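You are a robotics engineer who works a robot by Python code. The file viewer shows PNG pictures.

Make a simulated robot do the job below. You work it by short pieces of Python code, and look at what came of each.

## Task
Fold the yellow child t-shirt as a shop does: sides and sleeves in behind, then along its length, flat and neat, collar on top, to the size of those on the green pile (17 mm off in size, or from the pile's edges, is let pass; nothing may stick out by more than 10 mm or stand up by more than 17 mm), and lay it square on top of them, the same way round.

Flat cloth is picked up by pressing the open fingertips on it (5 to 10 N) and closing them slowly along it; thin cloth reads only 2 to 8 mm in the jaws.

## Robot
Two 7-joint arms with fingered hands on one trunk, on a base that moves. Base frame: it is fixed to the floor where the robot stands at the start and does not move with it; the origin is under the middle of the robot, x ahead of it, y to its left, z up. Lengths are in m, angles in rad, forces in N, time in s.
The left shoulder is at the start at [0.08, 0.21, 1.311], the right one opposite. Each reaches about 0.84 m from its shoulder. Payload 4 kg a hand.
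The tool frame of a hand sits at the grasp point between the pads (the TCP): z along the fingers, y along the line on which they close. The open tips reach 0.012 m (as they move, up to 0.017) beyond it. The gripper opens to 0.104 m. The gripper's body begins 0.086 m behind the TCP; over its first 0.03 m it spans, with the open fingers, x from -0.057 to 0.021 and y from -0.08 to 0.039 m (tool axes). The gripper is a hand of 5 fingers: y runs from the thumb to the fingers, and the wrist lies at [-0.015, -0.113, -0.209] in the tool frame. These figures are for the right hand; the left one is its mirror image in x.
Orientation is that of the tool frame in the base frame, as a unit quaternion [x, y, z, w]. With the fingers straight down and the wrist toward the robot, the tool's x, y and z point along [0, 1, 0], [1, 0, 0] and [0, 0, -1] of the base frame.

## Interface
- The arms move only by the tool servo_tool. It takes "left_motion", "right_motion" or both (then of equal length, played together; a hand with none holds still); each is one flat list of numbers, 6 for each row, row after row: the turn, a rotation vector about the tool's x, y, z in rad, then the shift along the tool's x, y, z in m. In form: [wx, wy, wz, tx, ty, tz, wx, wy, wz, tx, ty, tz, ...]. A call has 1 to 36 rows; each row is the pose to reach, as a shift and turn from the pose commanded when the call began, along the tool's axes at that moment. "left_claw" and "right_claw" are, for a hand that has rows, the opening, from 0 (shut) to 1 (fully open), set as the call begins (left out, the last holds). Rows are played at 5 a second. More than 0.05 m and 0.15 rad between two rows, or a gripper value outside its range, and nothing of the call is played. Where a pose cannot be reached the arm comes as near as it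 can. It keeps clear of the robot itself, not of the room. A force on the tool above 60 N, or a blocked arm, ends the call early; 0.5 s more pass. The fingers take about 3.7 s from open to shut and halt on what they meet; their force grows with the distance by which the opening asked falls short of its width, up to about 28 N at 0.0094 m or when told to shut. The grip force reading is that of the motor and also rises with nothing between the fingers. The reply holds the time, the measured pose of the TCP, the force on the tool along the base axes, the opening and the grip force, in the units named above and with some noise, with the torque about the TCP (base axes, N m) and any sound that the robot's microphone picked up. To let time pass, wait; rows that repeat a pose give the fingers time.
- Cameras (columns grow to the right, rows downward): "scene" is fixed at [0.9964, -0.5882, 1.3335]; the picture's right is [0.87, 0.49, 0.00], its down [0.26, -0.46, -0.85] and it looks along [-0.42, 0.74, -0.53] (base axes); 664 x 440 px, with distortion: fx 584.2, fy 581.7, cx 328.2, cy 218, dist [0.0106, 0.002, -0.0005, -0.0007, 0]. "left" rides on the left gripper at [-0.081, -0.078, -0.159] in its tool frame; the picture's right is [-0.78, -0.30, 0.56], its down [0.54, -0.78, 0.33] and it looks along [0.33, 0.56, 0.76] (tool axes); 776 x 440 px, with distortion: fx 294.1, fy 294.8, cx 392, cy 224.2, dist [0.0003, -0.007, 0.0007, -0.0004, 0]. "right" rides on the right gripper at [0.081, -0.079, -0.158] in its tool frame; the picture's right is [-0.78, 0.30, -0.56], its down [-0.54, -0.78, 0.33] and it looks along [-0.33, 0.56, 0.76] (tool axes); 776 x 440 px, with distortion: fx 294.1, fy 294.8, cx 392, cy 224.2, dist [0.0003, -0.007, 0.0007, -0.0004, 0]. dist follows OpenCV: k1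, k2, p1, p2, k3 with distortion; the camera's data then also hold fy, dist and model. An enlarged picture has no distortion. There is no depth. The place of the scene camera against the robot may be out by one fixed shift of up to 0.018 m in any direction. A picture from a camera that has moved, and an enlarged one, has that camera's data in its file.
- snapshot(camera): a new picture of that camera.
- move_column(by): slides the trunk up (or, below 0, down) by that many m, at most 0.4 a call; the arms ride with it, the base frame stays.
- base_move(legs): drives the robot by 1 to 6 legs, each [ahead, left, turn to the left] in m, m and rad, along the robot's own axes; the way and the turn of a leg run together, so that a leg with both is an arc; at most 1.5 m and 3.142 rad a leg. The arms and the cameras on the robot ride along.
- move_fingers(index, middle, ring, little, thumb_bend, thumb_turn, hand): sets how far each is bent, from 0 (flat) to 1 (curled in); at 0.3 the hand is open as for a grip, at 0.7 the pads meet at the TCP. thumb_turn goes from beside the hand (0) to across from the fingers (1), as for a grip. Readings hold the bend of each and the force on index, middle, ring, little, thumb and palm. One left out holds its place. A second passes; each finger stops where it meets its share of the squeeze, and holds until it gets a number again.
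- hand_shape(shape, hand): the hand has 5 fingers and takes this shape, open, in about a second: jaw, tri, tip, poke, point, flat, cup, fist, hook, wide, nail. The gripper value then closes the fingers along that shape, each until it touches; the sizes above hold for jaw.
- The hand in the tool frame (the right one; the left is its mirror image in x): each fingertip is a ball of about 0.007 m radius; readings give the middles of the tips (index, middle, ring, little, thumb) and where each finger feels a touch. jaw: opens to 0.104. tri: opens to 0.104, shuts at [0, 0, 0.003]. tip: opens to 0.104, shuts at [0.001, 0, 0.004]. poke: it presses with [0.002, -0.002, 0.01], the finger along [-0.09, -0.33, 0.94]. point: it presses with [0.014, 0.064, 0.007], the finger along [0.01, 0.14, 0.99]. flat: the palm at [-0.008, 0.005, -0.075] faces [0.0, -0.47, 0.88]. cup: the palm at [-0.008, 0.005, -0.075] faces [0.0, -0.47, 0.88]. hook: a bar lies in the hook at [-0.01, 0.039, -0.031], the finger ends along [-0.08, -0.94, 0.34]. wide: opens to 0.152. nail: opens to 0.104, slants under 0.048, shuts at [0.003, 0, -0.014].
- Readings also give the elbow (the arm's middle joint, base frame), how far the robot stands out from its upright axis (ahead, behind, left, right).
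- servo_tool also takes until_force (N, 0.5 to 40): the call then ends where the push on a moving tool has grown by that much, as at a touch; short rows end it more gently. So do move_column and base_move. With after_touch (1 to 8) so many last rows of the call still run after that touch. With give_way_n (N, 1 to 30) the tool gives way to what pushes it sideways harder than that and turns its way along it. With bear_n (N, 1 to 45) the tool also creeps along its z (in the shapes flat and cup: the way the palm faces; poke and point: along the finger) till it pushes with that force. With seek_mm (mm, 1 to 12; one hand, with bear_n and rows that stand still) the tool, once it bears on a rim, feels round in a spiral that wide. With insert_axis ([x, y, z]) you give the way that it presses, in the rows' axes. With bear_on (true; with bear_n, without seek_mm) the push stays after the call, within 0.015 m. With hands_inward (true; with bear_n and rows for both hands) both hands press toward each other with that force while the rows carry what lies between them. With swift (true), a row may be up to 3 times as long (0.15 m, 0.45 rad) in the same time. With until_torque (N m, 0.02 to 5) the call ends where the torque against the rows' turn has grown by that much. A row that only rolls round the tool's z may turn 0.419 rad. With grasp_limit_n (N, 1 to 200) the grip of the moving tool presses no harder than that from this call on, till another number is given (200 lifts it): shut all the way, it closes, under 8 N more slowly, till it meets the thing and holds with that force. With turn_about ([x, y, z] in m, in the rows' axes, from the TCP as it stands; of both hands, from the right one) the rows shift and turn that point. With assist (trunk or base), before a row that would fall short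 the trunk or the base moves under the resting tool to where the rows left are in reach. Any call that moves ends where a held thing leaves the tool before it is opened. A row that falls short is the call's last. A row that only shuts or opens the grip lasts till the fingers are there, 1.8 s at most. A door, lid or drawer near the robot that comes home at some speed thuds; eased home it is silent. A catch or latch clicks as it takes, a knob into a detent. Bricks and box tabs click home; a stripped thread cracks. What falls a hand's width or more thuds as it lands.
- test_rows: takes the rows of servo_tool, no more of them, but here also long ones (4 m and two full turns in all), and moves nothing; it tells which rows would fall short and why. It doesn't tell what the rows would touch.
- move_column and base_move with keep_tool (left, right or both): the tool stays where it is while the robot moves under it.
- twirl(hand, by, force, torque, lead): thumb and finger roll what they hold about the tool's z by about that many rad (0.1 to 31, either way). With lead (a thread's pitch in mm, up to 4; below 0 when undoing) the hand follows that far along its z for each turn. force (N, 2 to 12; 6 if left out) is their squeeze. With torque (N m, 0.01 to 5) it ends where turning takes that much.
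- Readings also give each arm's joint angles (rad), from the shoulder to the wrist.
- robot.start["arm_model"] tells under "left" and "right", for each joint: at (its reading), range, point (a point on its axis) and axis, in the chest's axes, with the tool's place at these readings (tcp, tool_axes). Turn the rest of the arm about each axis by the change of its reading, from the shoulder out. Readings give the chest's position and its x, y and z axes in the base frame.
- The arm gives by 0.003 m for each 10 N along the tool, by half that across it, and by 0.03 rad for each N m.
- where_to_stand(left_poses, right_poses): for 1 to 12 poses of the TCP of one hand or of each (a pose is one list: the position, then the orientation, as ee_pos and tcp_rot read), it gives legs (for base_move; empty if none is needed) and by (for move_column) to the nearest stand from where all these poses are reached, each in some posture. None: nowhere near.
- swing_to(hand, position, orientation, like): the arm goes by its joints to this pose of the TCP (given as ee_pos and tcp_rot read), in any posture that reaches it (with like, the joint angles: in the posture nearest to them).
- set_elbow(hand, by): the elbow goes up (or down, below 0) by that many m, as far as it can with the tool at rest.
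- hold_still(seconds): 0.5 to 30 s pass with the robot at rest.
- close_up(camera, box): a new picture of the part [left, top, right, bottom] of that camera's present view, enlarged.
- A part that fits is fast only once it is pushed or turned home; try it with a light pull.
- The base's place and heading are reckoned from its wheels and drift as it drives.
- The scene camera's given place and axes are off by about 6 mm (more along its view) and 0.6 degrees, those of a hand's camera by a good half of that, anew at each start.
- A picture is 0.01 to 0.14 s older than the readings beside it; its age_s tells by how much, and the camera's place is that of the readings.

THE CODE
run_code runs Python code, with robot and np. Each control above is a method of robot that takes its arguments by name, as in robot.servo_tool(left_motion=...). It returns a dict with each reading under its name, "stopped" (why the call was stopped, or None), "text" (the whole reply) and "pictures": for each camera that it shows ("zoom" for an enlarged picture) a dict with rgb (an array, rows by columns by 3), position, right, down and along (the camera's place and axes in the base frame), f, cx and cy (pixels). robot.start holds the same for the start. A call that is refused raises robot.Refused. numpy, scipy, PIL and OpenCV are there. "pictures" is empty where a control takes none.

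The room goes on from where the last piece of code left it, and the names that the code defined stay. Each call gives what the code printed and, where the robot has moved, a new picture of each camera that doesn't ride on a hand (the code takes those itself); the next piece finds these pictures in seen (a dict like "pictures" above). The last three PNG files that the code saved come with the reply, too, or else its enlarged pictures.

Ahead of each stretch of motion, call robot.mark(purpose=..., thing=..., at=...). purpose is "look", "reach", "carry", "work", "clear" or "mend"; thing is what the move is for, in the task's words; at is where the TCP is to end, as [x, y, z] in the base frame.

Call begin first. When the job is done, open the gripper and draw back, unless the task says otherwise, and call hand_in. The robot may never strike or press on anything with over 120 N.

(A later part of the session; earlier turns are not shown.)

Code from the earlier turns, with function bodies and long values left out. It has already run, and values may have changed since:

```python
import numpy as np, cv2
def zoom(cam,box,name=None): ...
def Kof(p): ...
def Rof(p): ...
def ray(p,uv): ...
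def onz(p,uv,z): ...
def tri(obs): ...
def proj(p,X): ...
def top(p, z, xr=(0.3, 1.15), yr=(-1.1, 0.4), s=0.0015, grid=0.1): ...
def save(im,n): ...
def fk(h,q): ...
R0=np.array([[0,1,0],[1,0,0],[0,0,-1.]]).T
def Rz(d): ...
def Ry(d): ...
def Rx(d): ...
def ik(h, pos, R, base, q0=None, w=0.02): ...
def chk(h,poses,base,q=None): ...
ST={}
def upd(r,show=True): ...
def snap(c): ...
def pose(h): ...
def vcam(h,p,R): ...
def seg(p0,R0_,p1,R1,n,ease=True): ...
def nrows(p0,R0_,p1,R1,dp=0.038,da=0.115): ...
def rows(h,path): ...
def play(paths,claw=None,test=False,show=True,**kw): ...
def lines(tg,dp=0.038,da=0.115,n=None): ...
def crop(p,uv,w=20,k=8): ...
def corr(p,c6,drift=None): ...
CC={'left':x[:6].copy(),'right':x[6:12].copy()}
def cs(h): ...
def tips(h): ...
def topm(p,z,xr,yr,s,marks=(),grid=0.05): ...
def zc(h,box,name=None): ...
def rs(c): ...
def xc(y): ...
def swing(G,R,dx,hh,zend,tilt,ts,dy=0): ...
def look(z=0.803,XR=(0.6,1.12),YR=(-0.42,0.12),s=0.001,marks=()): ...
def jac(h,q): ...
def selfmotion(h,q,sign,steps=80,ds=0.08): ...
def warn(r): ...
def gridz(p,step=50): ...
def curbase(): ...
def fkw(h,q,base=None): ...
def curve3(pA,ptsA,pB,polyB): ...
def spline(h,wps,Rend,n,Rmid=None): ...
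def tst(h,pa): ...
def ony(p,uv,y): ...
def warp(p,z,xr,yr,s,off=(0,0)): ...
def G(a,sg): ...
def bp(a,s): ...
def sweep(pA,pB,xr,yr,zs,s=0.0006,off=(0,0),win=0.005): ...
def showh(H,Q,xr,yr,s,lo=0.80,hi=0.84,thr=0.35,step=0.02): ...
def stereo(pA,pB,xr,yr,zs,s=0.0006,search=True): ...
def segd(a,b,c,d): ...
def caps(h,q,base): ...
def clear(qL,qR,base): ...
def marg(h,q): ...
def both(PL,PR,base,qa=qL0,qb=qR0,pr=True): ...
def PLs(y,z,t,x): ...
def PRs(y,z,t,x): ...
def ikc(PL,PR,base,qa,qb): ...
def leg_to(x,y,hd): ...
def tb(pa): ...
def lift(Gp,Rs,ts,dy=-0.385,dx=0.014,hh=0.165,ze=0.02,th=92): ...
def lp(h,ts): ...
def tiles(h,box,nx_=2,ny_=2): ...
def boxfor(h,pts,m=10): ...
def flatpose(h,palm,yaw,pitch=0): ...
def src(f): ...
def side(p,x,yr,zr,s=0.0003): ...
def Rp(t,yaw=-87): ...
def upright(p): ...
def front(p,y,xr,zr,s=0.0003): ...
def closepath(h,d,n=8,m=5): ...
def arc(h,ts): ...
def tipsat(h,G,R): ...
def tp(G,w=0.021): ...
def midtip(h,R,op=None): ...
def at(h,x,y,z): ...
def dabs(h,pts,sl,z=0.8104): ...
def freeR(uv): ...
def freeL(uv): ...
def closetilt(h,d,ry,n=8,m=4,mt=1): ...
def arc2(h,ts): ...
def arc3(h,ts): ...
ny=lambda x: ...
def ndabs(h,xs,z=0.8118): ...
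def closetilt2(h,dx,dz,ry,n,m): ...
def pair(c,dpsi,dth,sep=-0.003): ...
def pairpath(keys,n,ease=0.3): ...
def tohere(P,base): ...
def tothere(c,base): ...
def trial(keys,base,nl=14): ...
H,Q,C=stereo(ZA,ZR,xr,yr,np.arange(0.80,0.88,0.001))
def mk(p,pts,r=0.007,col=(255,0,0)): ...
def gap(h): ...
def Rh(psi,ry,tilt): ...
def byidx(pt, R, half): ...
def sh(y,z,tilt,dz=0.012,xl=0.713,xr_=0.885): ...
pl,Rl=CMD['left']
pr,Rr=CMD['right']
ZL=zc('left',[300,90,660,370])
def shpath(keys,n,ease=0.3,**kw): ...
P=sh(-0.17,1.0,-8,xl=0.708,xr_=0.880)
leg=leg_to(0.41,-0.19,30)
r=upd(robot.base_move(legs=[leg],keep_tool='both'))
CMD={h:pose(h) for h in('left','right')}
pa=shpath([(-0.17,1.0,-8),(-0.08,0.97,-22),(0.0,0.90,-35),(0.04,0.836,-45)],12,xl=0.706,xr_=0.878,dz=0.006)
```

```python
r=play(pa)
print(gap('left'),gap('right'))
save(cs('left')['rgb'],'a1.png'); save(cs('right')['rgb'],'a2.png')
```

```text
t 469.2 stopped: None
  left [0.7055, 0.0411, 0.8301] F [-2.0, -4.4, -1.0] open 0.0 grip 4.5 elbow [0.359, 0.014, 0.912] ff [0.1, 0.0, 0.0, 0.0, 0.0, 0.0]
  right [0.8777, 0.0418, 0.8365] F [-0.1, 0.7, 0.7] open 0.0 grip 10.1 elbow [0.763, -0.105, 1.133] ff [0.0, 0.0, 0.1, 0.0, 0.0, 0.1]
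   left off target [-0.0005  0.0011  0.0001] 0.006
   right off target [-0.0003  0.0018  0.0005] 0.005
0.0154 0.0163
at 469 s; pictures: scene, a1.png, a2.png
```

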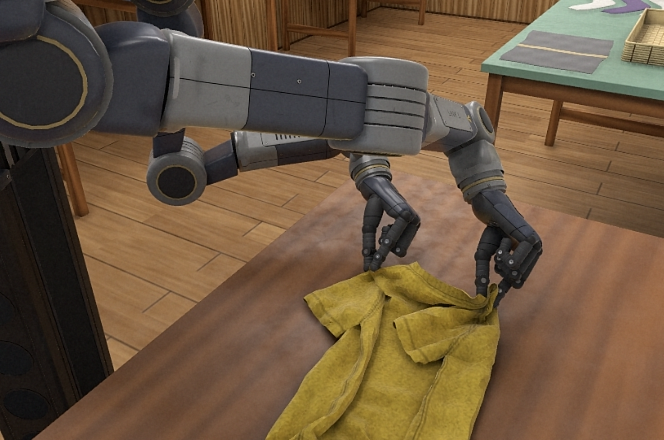

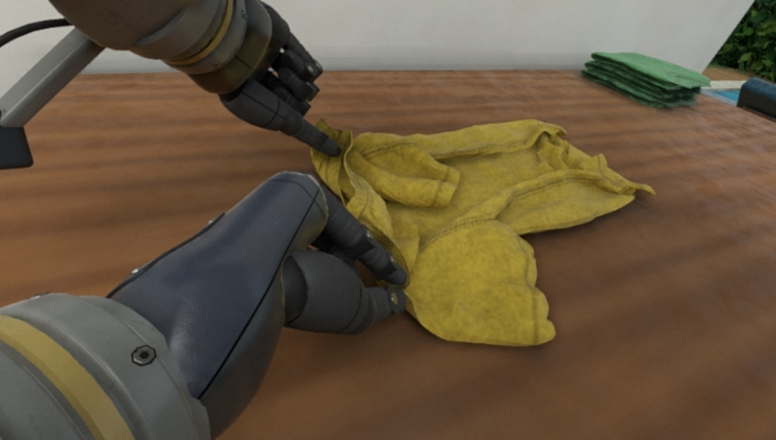

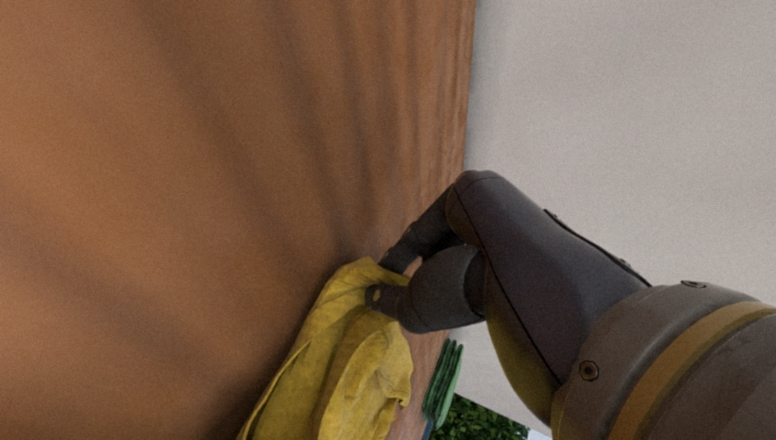

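```python
ZL=zc('left',[300,100,670,360]); ZS=zc('scene',[250,240,540,440])
xr=(0.58,0.98); yr=(-0.44,0.10)
save(top(ZL,0.81,xr,yr,0.0006,0.05),'a1.png'); save(top(ZS,0.81,xr,yr,0.0006,0.05),'a2.png'); save(ZS['rgb'],'a3.png')
```

```text
at 469 s; pictures: a1.png, a2.png, a3.png
```

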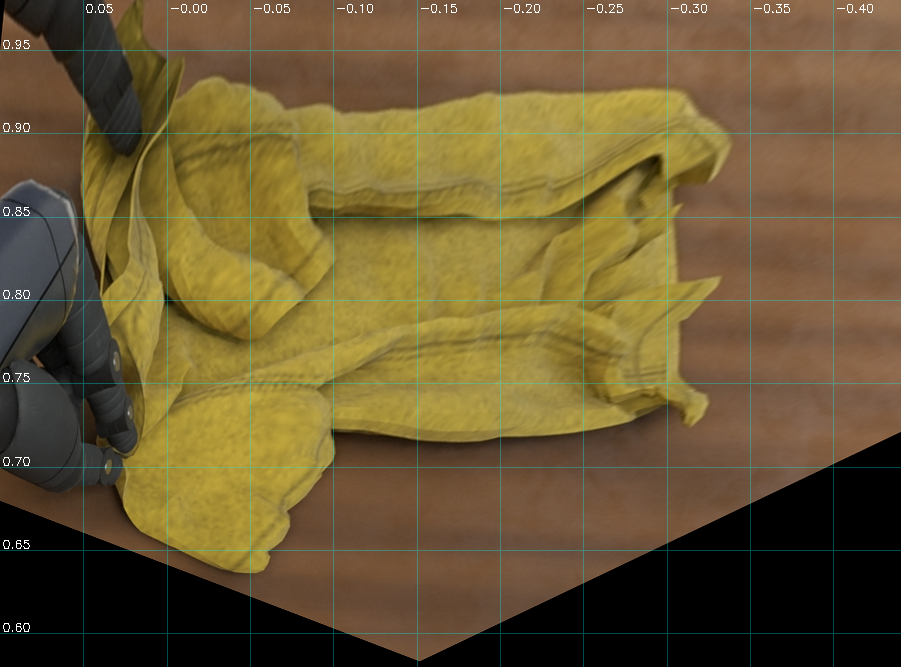

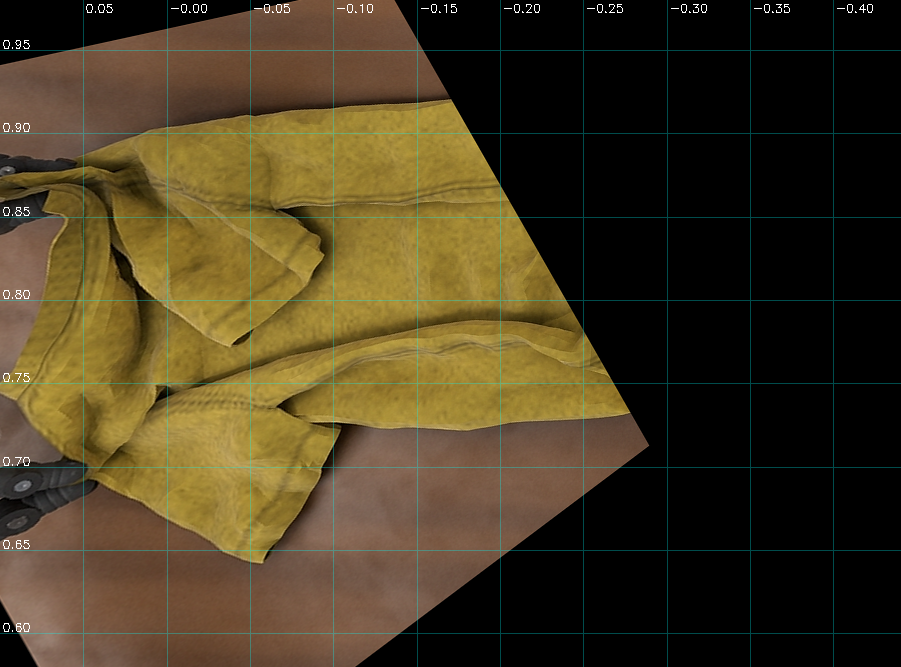

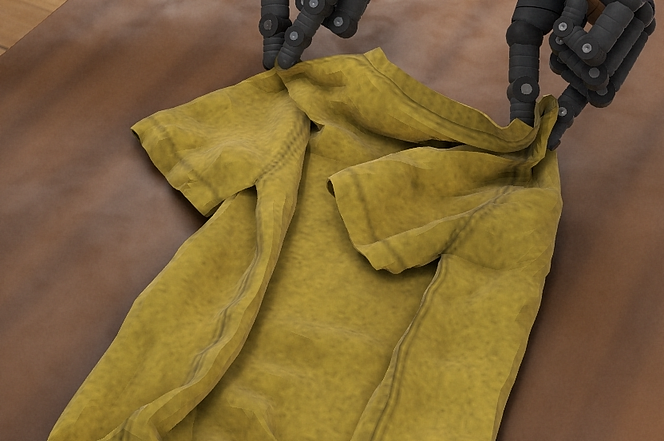

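```python
pl,Rl=CMD['left']; pr,Rr=CMD['right']
tl=(np.array([0.718,0.048,0.820]),Rl); tr=(np.array([0.894,0.052,0.822]),Rr)
pa=lines({'left':tl,'right':tr},n=3)
r=play(pa,show=False)
robot.mark(purpose='clear',thing='yellow t-shirt shoulders',at=[0.90,0.08,0.90])
out={}
for h in ('left','right'):
    p,R=CMD[h]; s=1 if h=='right' else -1
    out[h]=[(p,R),(p,R),(p+np.array([0,0.002,0.001]),R),(p+np.array([0.002*s,0.012,0.006]),R),(p+np.array([0.004*s,0.03,0.022]),R),(p+np.array([0.004*s,0.04,0.05]),R)]
r=play(out,claw={'left':0.3,'right':0.3})
ZS=zc('scene',[250,240,540,440]); save(ZS['rgb'],'a1.png')
save(top(ZS,0.81,(0.58,0.98),(-0.30,0.14),0.0006,0.05),'a2.png')
```

```text
t 472.5 stopped: None
  left [0.7153, 0.0593, 0.8257] F [-3.0, -5.0, -1.5] open 0.0324 grip 0.1 elbow [0.377, 0.024, 0.911] ff [0.2, 0.0, 0.0, 0.1, 0.1, 0.1]
  right [0.8947, 0.0594, 0.8256] F [-0.2, 0.1, -0.9] open 0.0335 grip 0.0 elbow [0.711, -0.08, 1.112] ff [0.0, 0.0, 0.0, 0.0, 0.1, 0.0]
   left off target [ 0.0015 -0.0282 -0.0446] 0.0
   right off target [-0.0032 -0.0324 -0.0463] 0.001
at 473 s; pictures: scene, a1.png, a2.png
```

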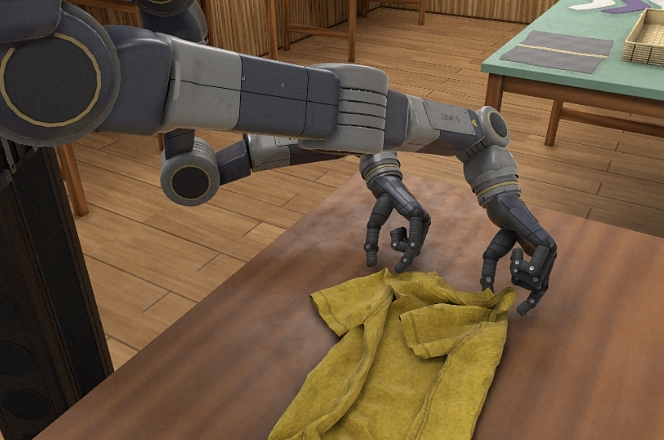

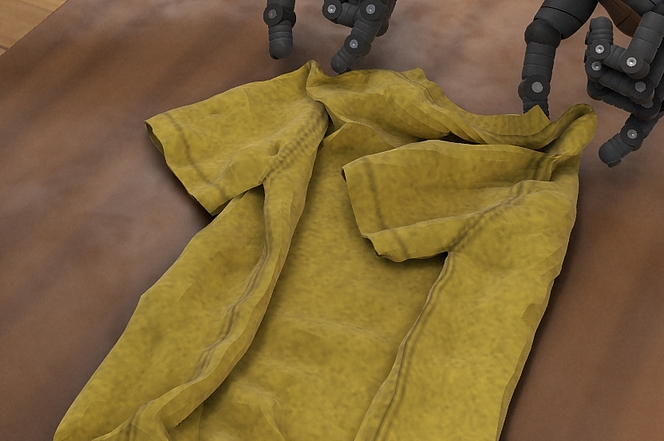

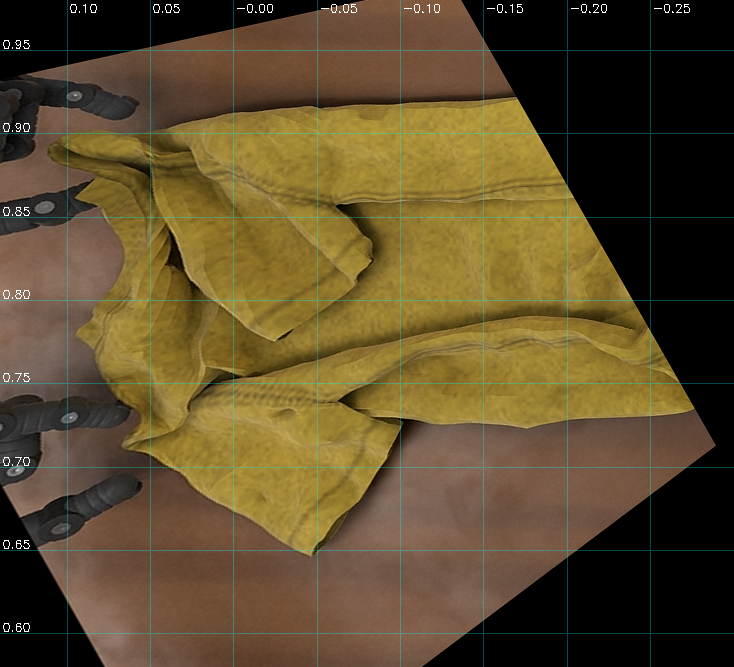

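```python
print(r['text'][:2500])
SR=cs('right'); save(SR['rgb'],'a1.png'); save(cs('left')['rgb'],'a2.png')
```

```text
time: 472.5
left_ee_pos: [0.7153, 0.0593, 0.8257]
left_tcp_rot: [0.698, 0.603, -0.237, 0.306]
left_force: [-3.0, -5.0, -1.5]
left_torque: [0.03, -0.44, 0.65]
left_opening: 0.0324
left_grip_force: 0.1
left_shape: tip
left_bend: [0.57, 0.93, 0.95, 0.96, 0.58, 1.0]
left_finger forces: [0.2, 0.0, 0.0, 0.1, 0.1, 0.1]
left_fingertips: [[0.0002, 0.0229, 0.0039], [0.0077, -0.0038, -0.0484], [0.0246, -0.0065, -0.0561], [0.0365, -0.0079, -0.0619], [-0.0001, -0.0231, 0.0025]]
left_joint angles: [0.035, 0.051, 0.192, 1.574, 1.065, -1.557, -0.586]
left_elbow: [0.377, 0.024, 0.911]
right_ee_pos: [0.8947, 0.0594, 0.8256]
right_tcp_rot: [0.602, 0.698, -0.306, 0.239]
right_force: [-0.2, 0.1, -0.9]
right_torque: [-0.07, -0.18, -0.13]
right_opening: 0.0335
right_grip_force: 0.0
right_shape: tip
right_bend: [0.58, 0.93, 0.95, 0.96, 0.57, 1.0]
right_finger forces: [0.0, 0.0, 0.0, 0.0, 0.1, 0.0]
right_fingertips: [[0.0002, 0.0236, 0.0042], [-0.0084, -0.0043, -0.0473], [-0.0251, -0.008, -0.0551], [-0.0372, -0.0083, -0.0619], [0.0006, -0.0239, 0.0031]]
right_joint angles: [-0.667, 1.213, -1.883, 0.026, 1.08, -1.607, 0.937]
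right_elbow: [0.711, -0.08, 1.112]
right hand out of reach, approached as far as the arm can: row 4 (row 4: joint 4 at its end (1 is at the shoulder); short by 0.005 m and 0.0 rad)
left joints allow a turn about the tool's z of: [2.269, -1.571]
right joints allow a turn about the tool's z of: [0.0, -1.396]
trunk travel left (down, up): [-0.586, 0.254]
robot x, y, heading: [0.4202, -0.1955, 0.515]
stands out: [0.62, 0.27, 0.33, 0.3]
chest position: [0.4148, -0.1901, 1.2112]
chest axes: [[0.8692, 0.4945, -0.0024], [-0.4945, 0.8692, -0.0008], [0.0017, 0.0019, 1.0]]
at 473 s; pictures: a1.png, a2.png
```

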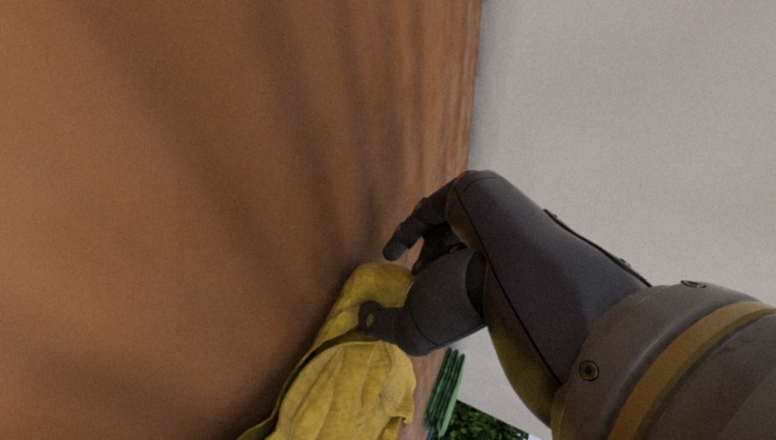

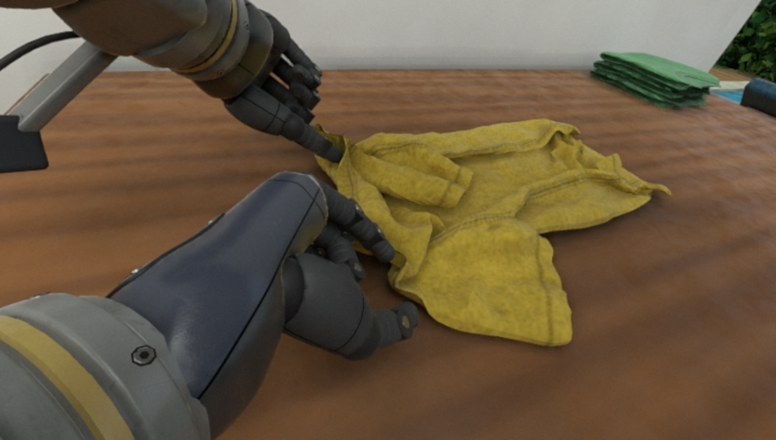

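```python
Rv=Rx(-5)@R0
pl,Rl=CMD['left']; pr,Rr=CMD['right']
pa={'left':spline('left',[pl+np.array([-0.002,0.012,0.03]),[0.70,0.05,0.92],[0.67,-0.10,1.02]],Rv,12),
    'right':spline('right',[pr+np.array([0.0,0.012,0.03]),[0.90,0.045,0.92],[0.93,-0.22,0.99]],Rx(5)@R0,12)}
print(tb(pa))
robot.mark(purpose='reach',thing='yellow t-shirt hem',at=[0.88,-0.33,0.86])
r=play(pa); warn(r)
SA=cs('left'); save(SA['rgb'],'a1.png')
SR=cs('right'); save(SR['rgb'],'a2.png')
save(top(SA,0.81,(0.58,0.98),(-0.44,0.10),0.0006,0.05),'a3.png')
```

```text
every row is in reach
left fingertips at the last pose, as now bent (base frame): [[0.694, -0.1, 1.016], [0.667, -0.088, 1.068], [0.664, -0.07, 1.074], [0.663, -0.058, 1.079], [0.648, -0.1, 1.017]]
right fingertips at the last pose, as now bent (base frame): [[0.952, -0.222, 0.986], [0.925, -0.235, 1.036], [0.922, -0.252, 1.042], [0.921, -0.265, 1.048], [0.905, -0.222, 0.987]]
t 476.6 stopped: None
  left [0.6709, -0.1012, 1.021] F [-0.9, 0.4, 1.2] open 0.0324 grip 0.0 elbow [0.59, 0.173, 1.053] ff [0.1, 0.1, 0.1, 0.0, 0.0, 0.1]
  right [0.9293, -0.2227, 0.9896] F [-0.3, 0.7, -0.1] open 0.0335 grip 0.0 elbow [0.791, -0.554, 1.241] ff [0.0, 0.1, 0.1, 0.1, 0.0, 0.0]
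   left off target [ 0.0009 -0.0012  0.001 ] 0.009
   right off target [-0.0007 -0.0027 -0.0004] 0.005
[]
at 477 s; pictures: scene, a1.png, a2.png, a3.png
```

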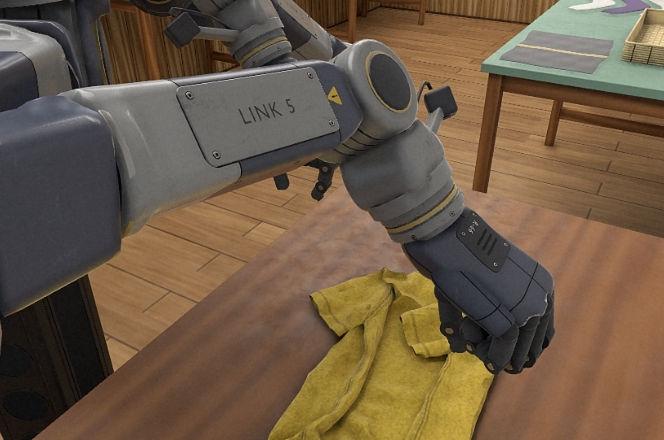

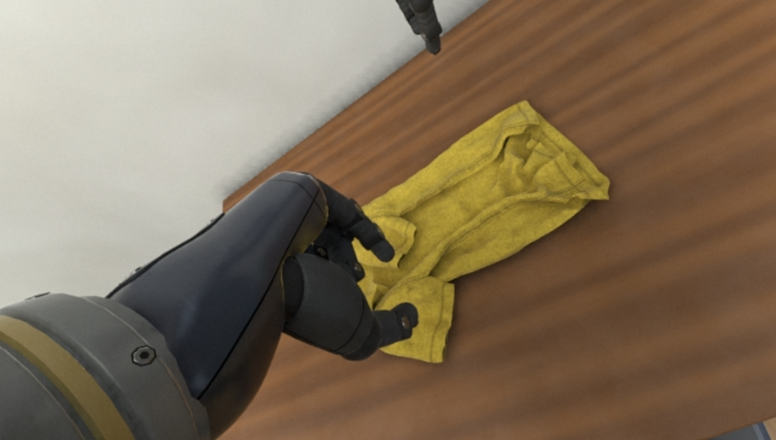

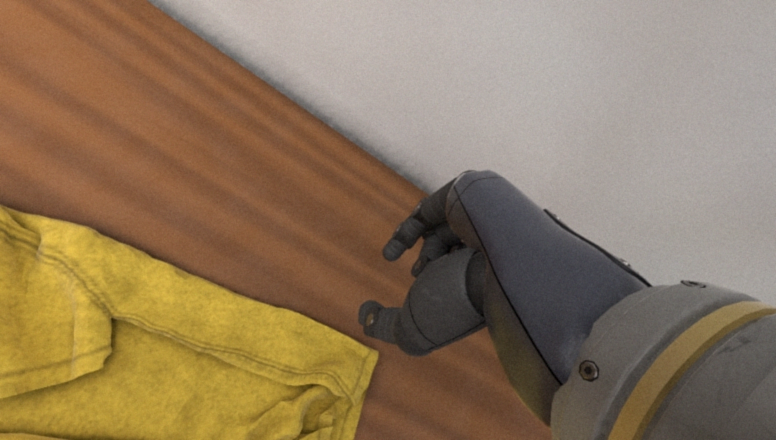

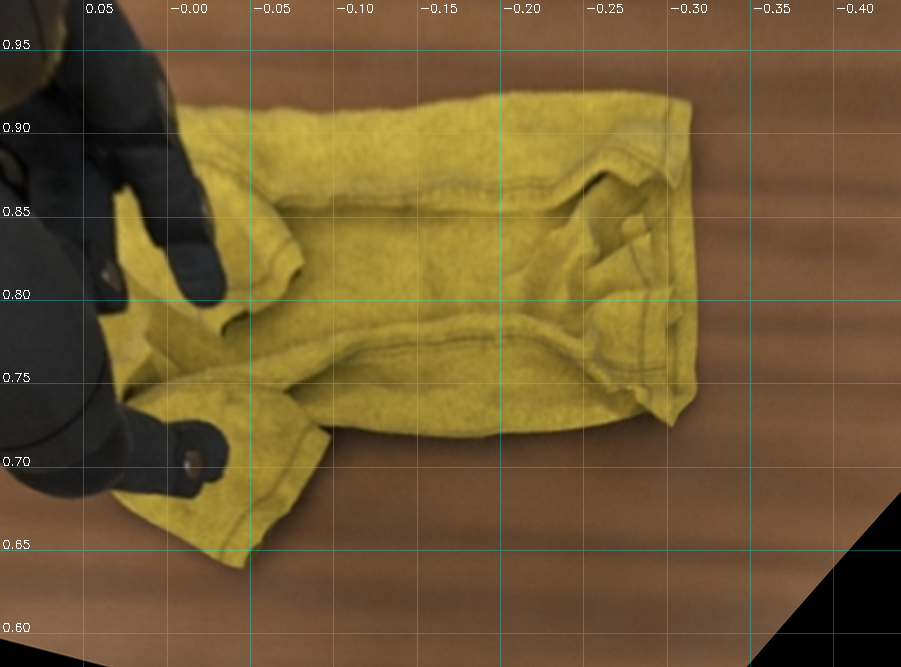

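```python
ZA=zc('left',[460,90,630,220]); save(ZA['rgb'],'a1.png')
ZR=zc('right',[220,320,400,440]); save(ZR['rgb'],'a2.png')
ZA0=zc('left',[340,85,630,375])
save(top(ZA,0.812,(0.70,0.95),(-0.34,-0.17),0.0003,0.05),'a3.png')
```

```text
at 477 s; pictures: a1.png, a2.png, a3.png
```

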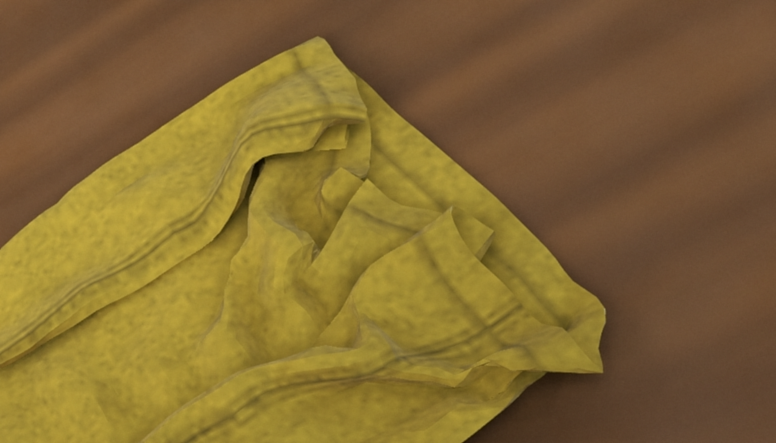

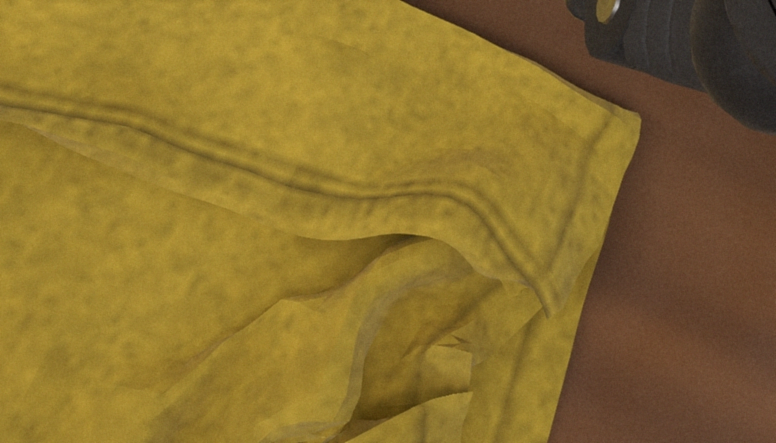

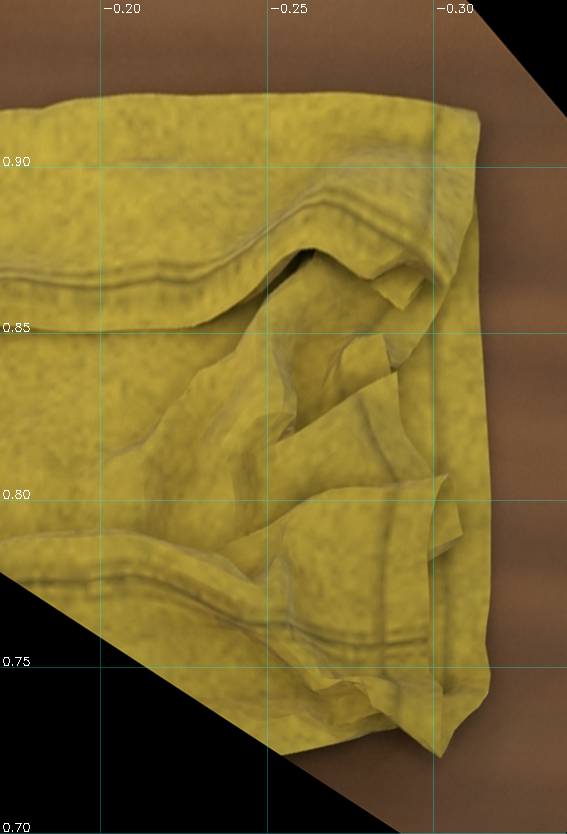

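```python
pa=lines({'left':(np.array([0.675,-0.175,1.0]),Rv),'right':(np.array([0.925,-0.30,0.96]),Rx(5)@R0)},n=4)
r=play(pa,show=False)
ZB=corr(zoom('left',boxfor(cs('left'),[(0.70,-0.34,0.81),(0.70,-0.18,0.81),(0.95,-0.34,0.81),(0.95,-0.18,0.81)])),CC['left'])
xr=(0.70,0.95); yr=(-0.34,-0.18)
H,Q,C=stereo(ZA,ZB,xr,yr,np.arange(0.798,0.86,0.001),s=0.0004)
save(np.hstack([showh(H,Q,xr,yr,0.0004,hi=0.85,step=0.01*2),top(ZB,0.82,xr,yr,0.0004,0.02)]),'a1.png')
save(ZB['rgb'],'a2.png')
ZR=zc('right',[100,280,360,440]); save(ZR['rgb'],'a3.png')
```

```text
Traceback (most recent call last):
  File "code232", line 3, in <module>
    ZB=corr(zoom('left',boxfor(cs('left'),[(0.70,-0.34,0.81),(0.70,-0.18,0.81),(0.95,-0.34,0.81),(0.95,-0.18,0.81)])),CC['left'])
                        ~~~~~~^^^^^^^^^^^^^^^^^^^^^^^^^^^^^^^^^^^^^^^^^^^^^^^^^^^^^^^^^^^^^^^^^^^^^^^^^^^^^^^^^^^^^^
  File "code90", line 11, in boxfor
    uv=proj(cs(h),pts); return [int(max(0,uv[:,0].min()-m)),int(max(0,uv[:,1].min()-m)),int(min(775,uv[:,0].max()+m)),int(min(439,uv[:,1].max()+m))]
            ~~^^^
  File "code15", line 8, in cs
    def cs(h): return corr(snap(h),CC[h])
                           ~~~~^^^
  File "code8", line 12, in snap
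    r=robot.snapshot(camera=c); upd(r,False); return r['pictures'][c]
Refused: Expecting value: line 1 column 200001 (char 200000)
at 478 s; pictures: scene
```

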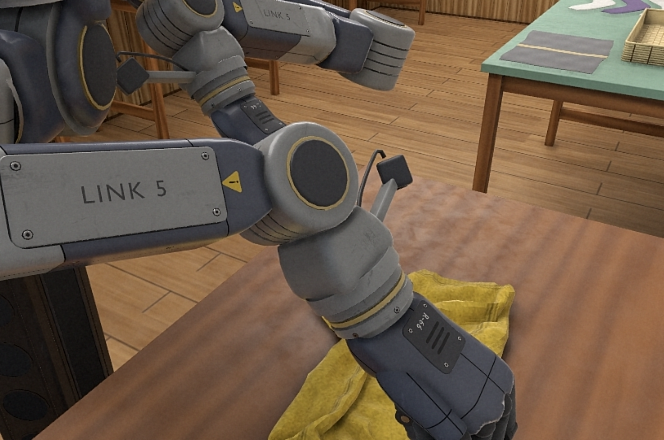

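```python
def zb(h,xr,yr,z=0.815):
    p=cs(h); uv=proj(p,np.array([(x,y,z) for x in xr for y in yr])); m=4
    return zc(h,[int(max(0,uv[:,0].min()-m)),int(max(0,uv[:,1].min()-m)),int(min(775,uv[:,0].max()+m)),int(min(439,uv[:,1].max()+m))])
xr=(0.70,0.95); yr=(-0.34,-0.18)
ZB=zb('left',xr,yr)
H,Q,C=stereo(ZA,ZB,xr,yr,np.arange(0.798,0.86,0.001),s=0.0004)
save(np.hstack([showh(H,Q,xr,yr,0.0004,hi=0.85,step=0.02),top(ZB,0.82,xr,yr,0.0004,0.02)]),'a1.png')
save(ZB['rgb'],'a2.png')
ZR=zc('right',[100,280,360,440]); save(ZR['rgb'],'a3.png')
```

```text
offset 0.0 [0.108 0.126 0.163 0.281 0.511 0.583 0.409 0.286 0.203 0.141 0.102] dv 0.21269422860246906
at 478 s; pictures: a1.png, a2.png, a3.png
```

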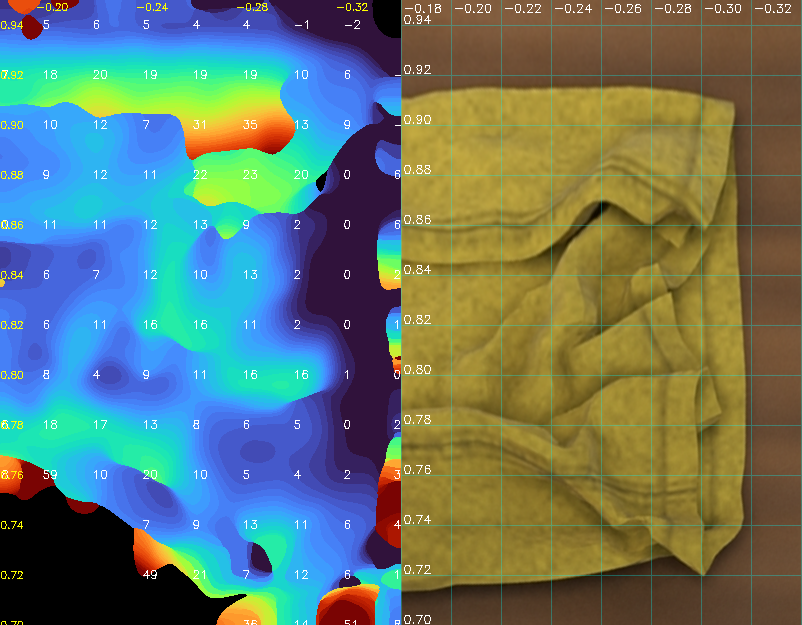

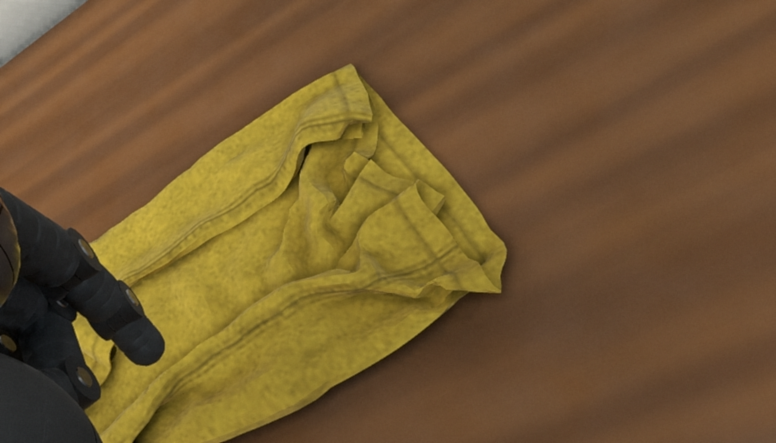

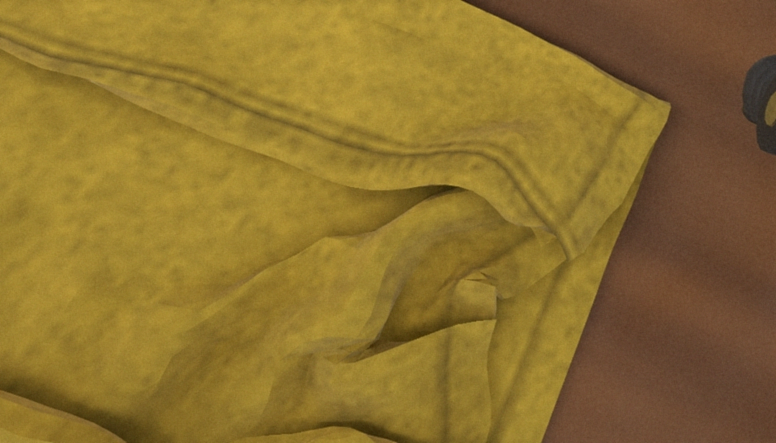

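```python
qa=np.array(ST['left_joint angles']); qb=np.array(ST['right_joint angles'])
def chk(base,seq,pr=True):
    a,b=qa,qb; o=[]
    for PLx,PRx in seq:
        a,b,e,m,c=ikc(PLx,PRx,base,a,b); o.append((round(e,3),round(m,2),round(c,3)))
    return o
A=lambda x,y,z,psi=0,ry=0,t=0:(np.array([x,y,z]),Rh(psi,ry,t))
seq=[(A(0.80,-0.10,0.95),A(0.80,-0.292,0.82,0,0,10)),
     (A(0.875,-0.285,0.825,-15,0,-15),A(0.68,-0.292,0.86,0,10,10)),
     (A(0.875,-0.285,0.85,-15,0,-15),A(0.625,-0.285,0.825,0,15,10)),
     (A(0.955,-0.28,0.845,-15,-30,-15),A(0.685,-0.292,0.815,0,0,10)),
     (A(0.66,-0.03,0.815,0,0,0),A(0.66,-0.292,0.815,0,0,0)),
     (A(0.88,-0.03,0.83,0,-35,0),A(0.80,-0.292,0.82,0,-35,0))]
for base in [(0.30,-0.20,0,1.21),(0.25,-0.20,0,1.21),(0.30,-0.15,-12,1.21),(0.25,-0.15,-12,1.21),(0.30,-0.20,0,1.30),(0.30,-0.15,-12,1.30),(0.22,-0.18,-5,1.25)]:
    print(base,chk(base,seq))
```

```text
(0.3, -0.2, 0, 1.21) [(np.float64(0.0), np.float64(0.62), np.float64(0.079)), (np.float64(0.0), np.float64(0.4), np.float64(0.056)), (np.float64(0.0), np.float64(0.44), np.float64(0.108)), (np.float64(0.0), np.float64(0.52), np.float64(0.077)), (np.float64(0.0), np.float64(0.42), np.float64(0.052)), (np.float64(0.0), np.float64(0.87), np.float64(0.08))]
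(0.25, -0.2, 0, 1.21) [(np.float64(0.0), np.float64(0.67), np.float64(0.079)), (np.float64(0.0), np.float64(0.64), np.float64(0.056)), (np.float64(0.0), np.float64(0.59), np.float64(0.095)), (np.float64(0.0), np.float64(0.66), np.float64(0.077)), (np.float64(0.0), np.float64(0.55), np.float64(0.052)), (np.float64(0.0), np.float64(0.77), np.float64(0.08))]
(0.3, -0.15, -12, 1.21) [(np.float64(0.0), np.float64(0.55), np.float64(0.079)), (np.float64(0.0), np.float64(0.6), np.float64(0.056)), (np.float64(0.0), np.float64(0.54), np.float64(0.117)), (np.float64(0.0), np.float64(0.62), np.float64(0.077)), (np.float64(0.0), np.float64(0.34), np.float64(0.052)), (np.float64(0.0), np.float64(0.62), np.float64(0.08))]
(0.25, -0.15, -12, 1.21) [(np.float64(0.0), np.float64(0.6), np.float64(0.079)), (np.float64(0.0), np.float64(0.75), np.float64(0.056)), (np.float64(0.0), np.float64(0.71), np.float64(0.109)), (np.float64(0.0), np.float64(0.78), np.float64(0.077)), (np.float64(0.0), np.float64(0.45), np.float64(0.052)), (np.float64(0.0), np.float64(1.04), np.float64(0.08))]
(0.3, -0.2, 0, 1.3) [(np.float64(0.0), np.float64(0.61), np.float64(0.079)), (np.float64(0.0), np.float64(0.68), np.float64(0.04)), (np.float64(0.0), np.float64(0.68), np.float64(0.065)), (np.float64(0.0), np.float64(0.63), np.float64(0.077)), (np.float64(0.0), np.float64(0.69), np.float64(0.052)), (np.float64(0.0), np.float64(1.02), np.float64(0.08))]
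(0.3, -0.15, -12, 1.3) [(np.float64(0.0), np.float64(0.57), np.float64(0.079)), (np.float64(0.0), np.float64(0.72), np.float64(0.047)), (np.float64(0.0), np.float64(0.76), np.float64(0.066)), (np.float64(0.0), np.float64(0.78), np.float64(0.077)), (np.float64(0.0), np.float64(0.63), np.float64(0.052)), (np.float64(0.0), np.float64(1.08), np.float64(0.08))]
(0.22, -0.18, -5, 1.25) [(np.float64(0.0), np.float64(0.69), np.float64(0.079)), (np.float64(0.0), np.float64(0.58), np.float64(0.056)), (np.float64(0.0), np.float64(0.58), np.float64(0.089)), (np.float64(0.0), np.float64(0.39), np.float64(0.077)), (np.float64(0.0), np.float64(0.69), np.float64(0.052)), (np.float64(0.0), np.float64(1.17), np.float64(0.08))]
at 478 s; pictures: none, as the robot has not moved
```

```python
r=upd(robot.base_move(legs=[leg_to(0.27,-0.18,-5)],keep_tool='both')); warn(r)
CMD={h:pose(h) for h in('left','right')}; print(curbase())
RRp=Rh(0,0,10)
pa={'right':spline('right',[[0.85,-0.31,0.915],[0.797,-0.297,0.858]],RRp,7),'left':spline('left',[[0.73,-0.12,0.99],[0.80,-0.09,0.97]],Rh(-10,0,-15),7)}
print(tb(pa))
robot.mark(purpose='reach',thing='yellow t-shirt hem',at=[0.797,-0.288,0.817])
r=play(pa,claw={'right':0.27})
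ZR=zb('right',(0.72,0.92),(-0.33,-0.22)); ZL=zb('left',(0.70,0.95),(-0.34,-0.2))
xr=(0.70,0.95); yr=(-0.34,-0.2)
G=np.array([0.797,-0.286,0.817])
save(mk(ZR,tipsat('right',G,RRp)),'a1.png'); save(np.hstack([top(ZR,0.814,xr,yr,0.0004,0.02),top(ZL,0.814,xr,yr,0.0004,0.02)]),'a2.png')
print(np.round(tipsat('right',G,RRp),4))
```

```text
t 483.8 stopped: None
  left [0.6747, -0.1699, 0.9998] F [-2.4, -1.0, 1.4] open 0.0324 grip 0.0 elbow [0.616, 0.139, 1.109] ff [0.0, 0.0, 0.0, 0.1, 0.0, 0.0]
  right [0.9261, -0.291, 0.9601] F [-0.4, -0.2, 1.4] open 0.0335 grip 0.1 elbow [0.594, -0.532, 1.2] ff [0.0, 0.0, 0.1, 0.0, 0.0, 0.0]
[]
(0.2635, -0.1785, np.float64(-3.8961130068895984), 1.2114)
every row is in reach
left fingertips at the last pose, as now bent (base frame): [[0.823, -0.095, 0.966], [0.8, -0.069, 1.014], [0.8, -0.05, 1.018], [0.802, -0.037, 1.02], [0.778, -0.086, 0.967]]
right fingertips at the last pose, as now bent (base frame): [[0.82, -0.297, 0.853], [0.793, -0.314, 0.902], [0.79, -0.332, 0.907], [0.789, -0.345, 0.912], [0.773, -0.297, 0.854]]
t 486.3 stopped: None
  left [0.7998, -0.0892, 0.97] F [-2.9, -0.8, 1.0] open 0.0324 grip 0.2 elbow [0.532, 0.232, 1.08] ff [0.0, 0.0, 0.0, 0.0, 0.1, 0.0]
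  right [0.7975, -0.2976, 0.8573] F [0.7, 0.0, 0.3] open 0.0293 grip 0.0 elbow [0.532, -0.6, 1.1349] ff [0.0, 0.0, 0.0, 0.0, 0.1, 0.1]
   right off target [ 0.0005 -0.0006 -0.0007] 0.001
   left off target [-0.0002  0.0008  0.    ] 0.005
[[ 0.8176 -0.285   0.8123]
 [ 0.7752 -0.2853  0.8142]]
at 486 s; pictures: scene, a1.png, a2.png
```

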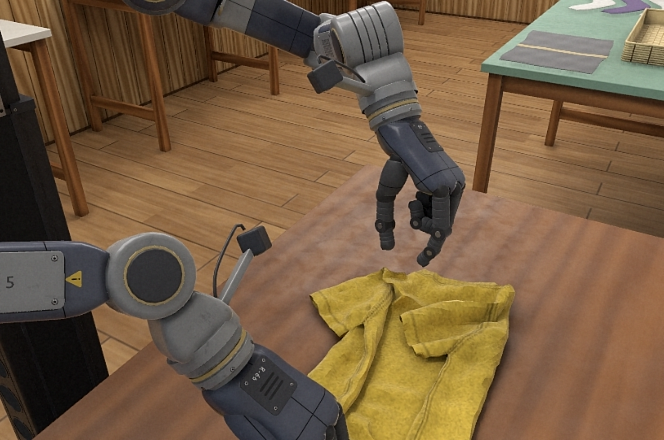

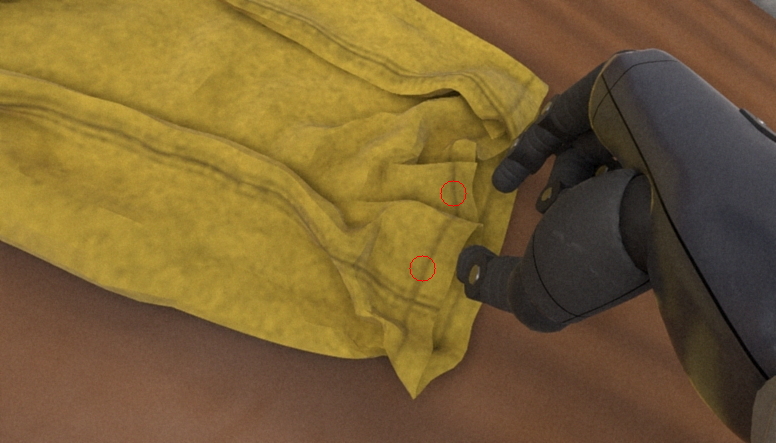

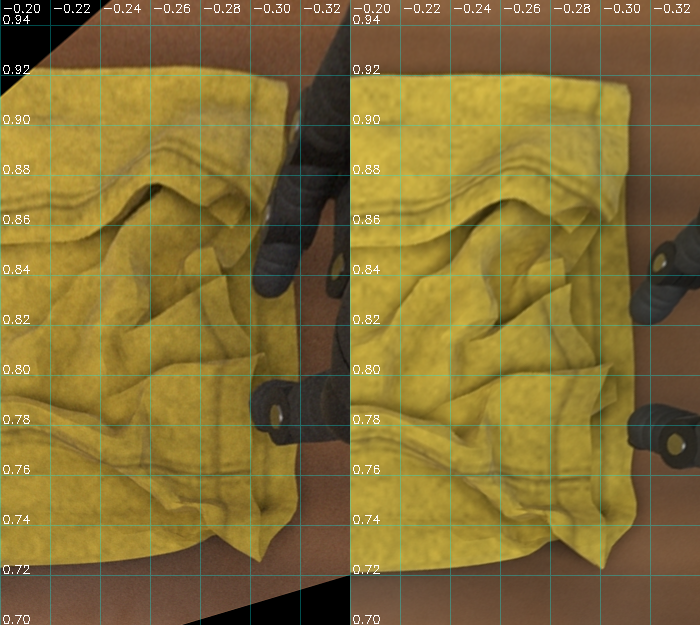

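```python
Rg=Rh(0,-3,10); G=np.array([0.801,-0.286,0.8168])
print(np.round(tipsat('right',G,Rg),4))
r=play(lines({'right':(G,Rg)},n=3))
pa={'right':closepath('right',[-0.009,0,0.0],n=7,m=4)}
r=play(pa,claw={'right':0.008},grasp_limit_n=10)
print(gap('right'),np.round(tips('right')[[0,4]],4))
p,R=CMD['right']
r=play({'right':[(p+np.array([-0.003,0,0.012]),R),(p+np.array([-0.012,0,0.03]),R)]})
print(gap('right'))
ZR=zb('right',(0.70,0.92),(-0.33,-0.22)); ZL=zb('left',(0.70,0.95),(-0.34,-0.2))
save(ZR['rgb'],'a1.png'); save(ZL['rgb'],'a2.png')
```

```text
[[ 0.8218 -0.285   0.8132]
 [ 0.7794 -0.2853  0.8128]]
t 487.2 stopped: None
  left [0.8, -0.089, 0.9701] F [-3.5, -0.8, 1.2] open 0.0324 grip 0.0 elbow [0.532, 0.232, 1.079] ff [0.1, 0.1, 0.0, 0.0, 0.0, 0.0]
  right [0.8009, -0.2863, 0.8164] F [1.0, 0.7, 1.8] open 0.0293 grip 0.1 elbow [0.529, -0.587, 1.1] ff [0.0, 0.0, 0.0, 0.0, 0.0, 0.0]
   right off target [-0.0001 -0.0003 -0.0004] 0.002
t 489.2 stopped: None
  left [0.7998, -0.0891, 0.97] F [-3.5, -0.9, 1.2] open 0.0324 grip 0.1 elbow [0.532, 0.232, 1.079] ff [0.1, 0.0, 0.0, 0.0, 0.1, 0.0]
  right [0.7918, -0.2865, 0.8166] F [1.1, 1.8, 2.0] open 0.0 grip 9.6 elbow [0.524, -0.59, 1.097] ff [0.0, 0.0, 0.0, 0.0, 0.0, 0.0]
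   right off target [-0.0001 -0.0002  0.0002] 0.002
0.0142 [[ 0.799  -0.285   0.8118]
 [ 0.7848 -0.2855  0.8128]]
t 490.4 stopped: None
  left [0.7996, -0.0892, 0.97] F [-3.4, -0.5, 1.1] open 0.0324 grip 0.0 elbow [0.532, 0.232, 1.08] ff [0.0, 0.0, 0.1, 0.0, 0.0, 0.0]
  right [0.7797, -0.2864, 0.8465] F [0.7, 0.9, 0.1] open 0.0 grip 10.1 elbow [0.523, -0.6, 1.113] ff [0.0, 0.1, 0.0, 0.1, 0.0, 0.0]
   right off target [-0.0001  0.0001 -0.0001] 0.003
0.0145
at 490 s; pictures: scene, a1.png, a2.png
```

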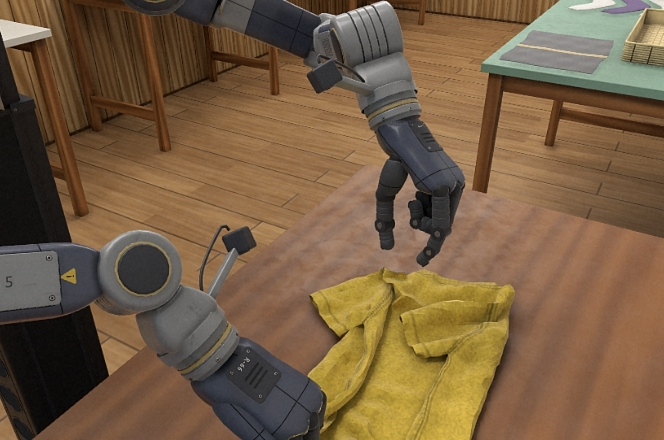

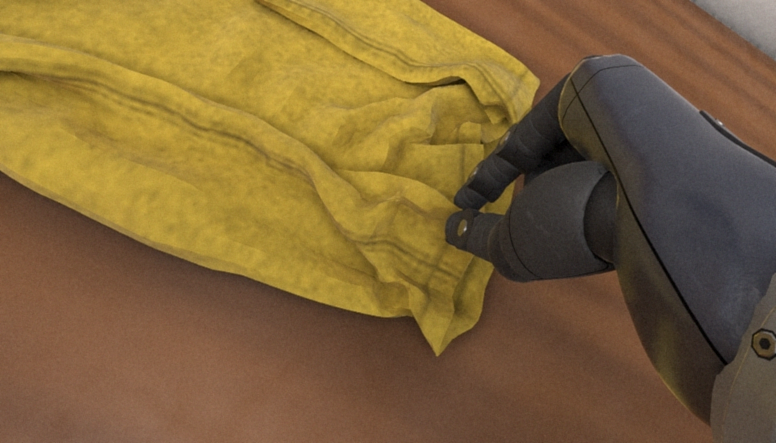

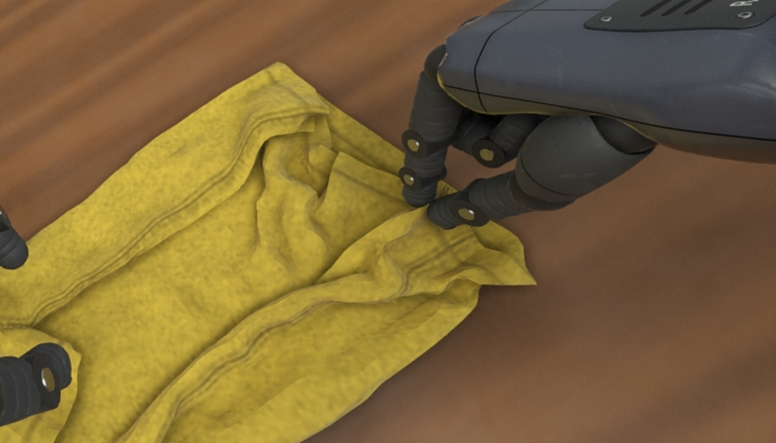

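```python
RLp=Rh(-15,0,-15)
pa={'right':spline('right',[[0.735,-0.29,0.868],[0.672,-0.292,0.852]],Rh(0,10,10),8),'left':spline('left',[[0.85,-0.18,0.94],[0.876,-0.27,0.875]],RLp,8)}
print(tb(pa))
robot.mark(purpose='mend',thing='yellow t-shirt hem',at=[0.672,-0.292,0.852])
r=play(pa,claw={'left':0.3})
print(gap('right'))
SR=cs('right'); SL=cs('left')
save(SR['rgb'],'a1.png'); save(SL['rgb'],'a2.png')
save(top(SR,0.812,(0.60,0.98),(-0.36,0.0),0.0005,0.05),'a3.png')
```

```text
every row is in reach
left fingertips at the last pose, as now bent (base frame): [[0.898, -0.278, 0.871], [0.878, -0.25, 0.92], [0.88, -0.232, 0.923], [0.882, -0.219, 0.926], [0.854, -0.266, 0.872]]
right fingertips at the last pose, as now bent (base frame): [[0.677, -0.29, 0.847], [0.679, -0.311, 0.908], [0.676, -0.327, 0.911], [0.677, -0.34, 0.915], [0.663, -0.291, 0.85]]
t 492.6 stopped: None
  left [0.8761, -0.2714, 0.875] F [-3.6, 0.6, 0.8] open 0.0324 grip 0.1 elbow [0.618, 0.078, 1.071] ff [0.0, 0.1, 0.0, 0.0, 0.1, 0.0]
  right [0.672, -0.2922, 0.8525] F [1.9, -0.2, -0.4] open 0.0 grip 9.9 elbow [0.501, -0.624, 1.127] ff [0.0, 0.1, 0.1, 0.0, 0.1, 0.1]
   right off target [-0.     -0.0002  0.0005] 0.004
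   left off target [ 0.0001 -0.0014  0.    ] 0.005
0.0145
at 493 s; pictures: scene, a1.png, a2.png, a3.png
```

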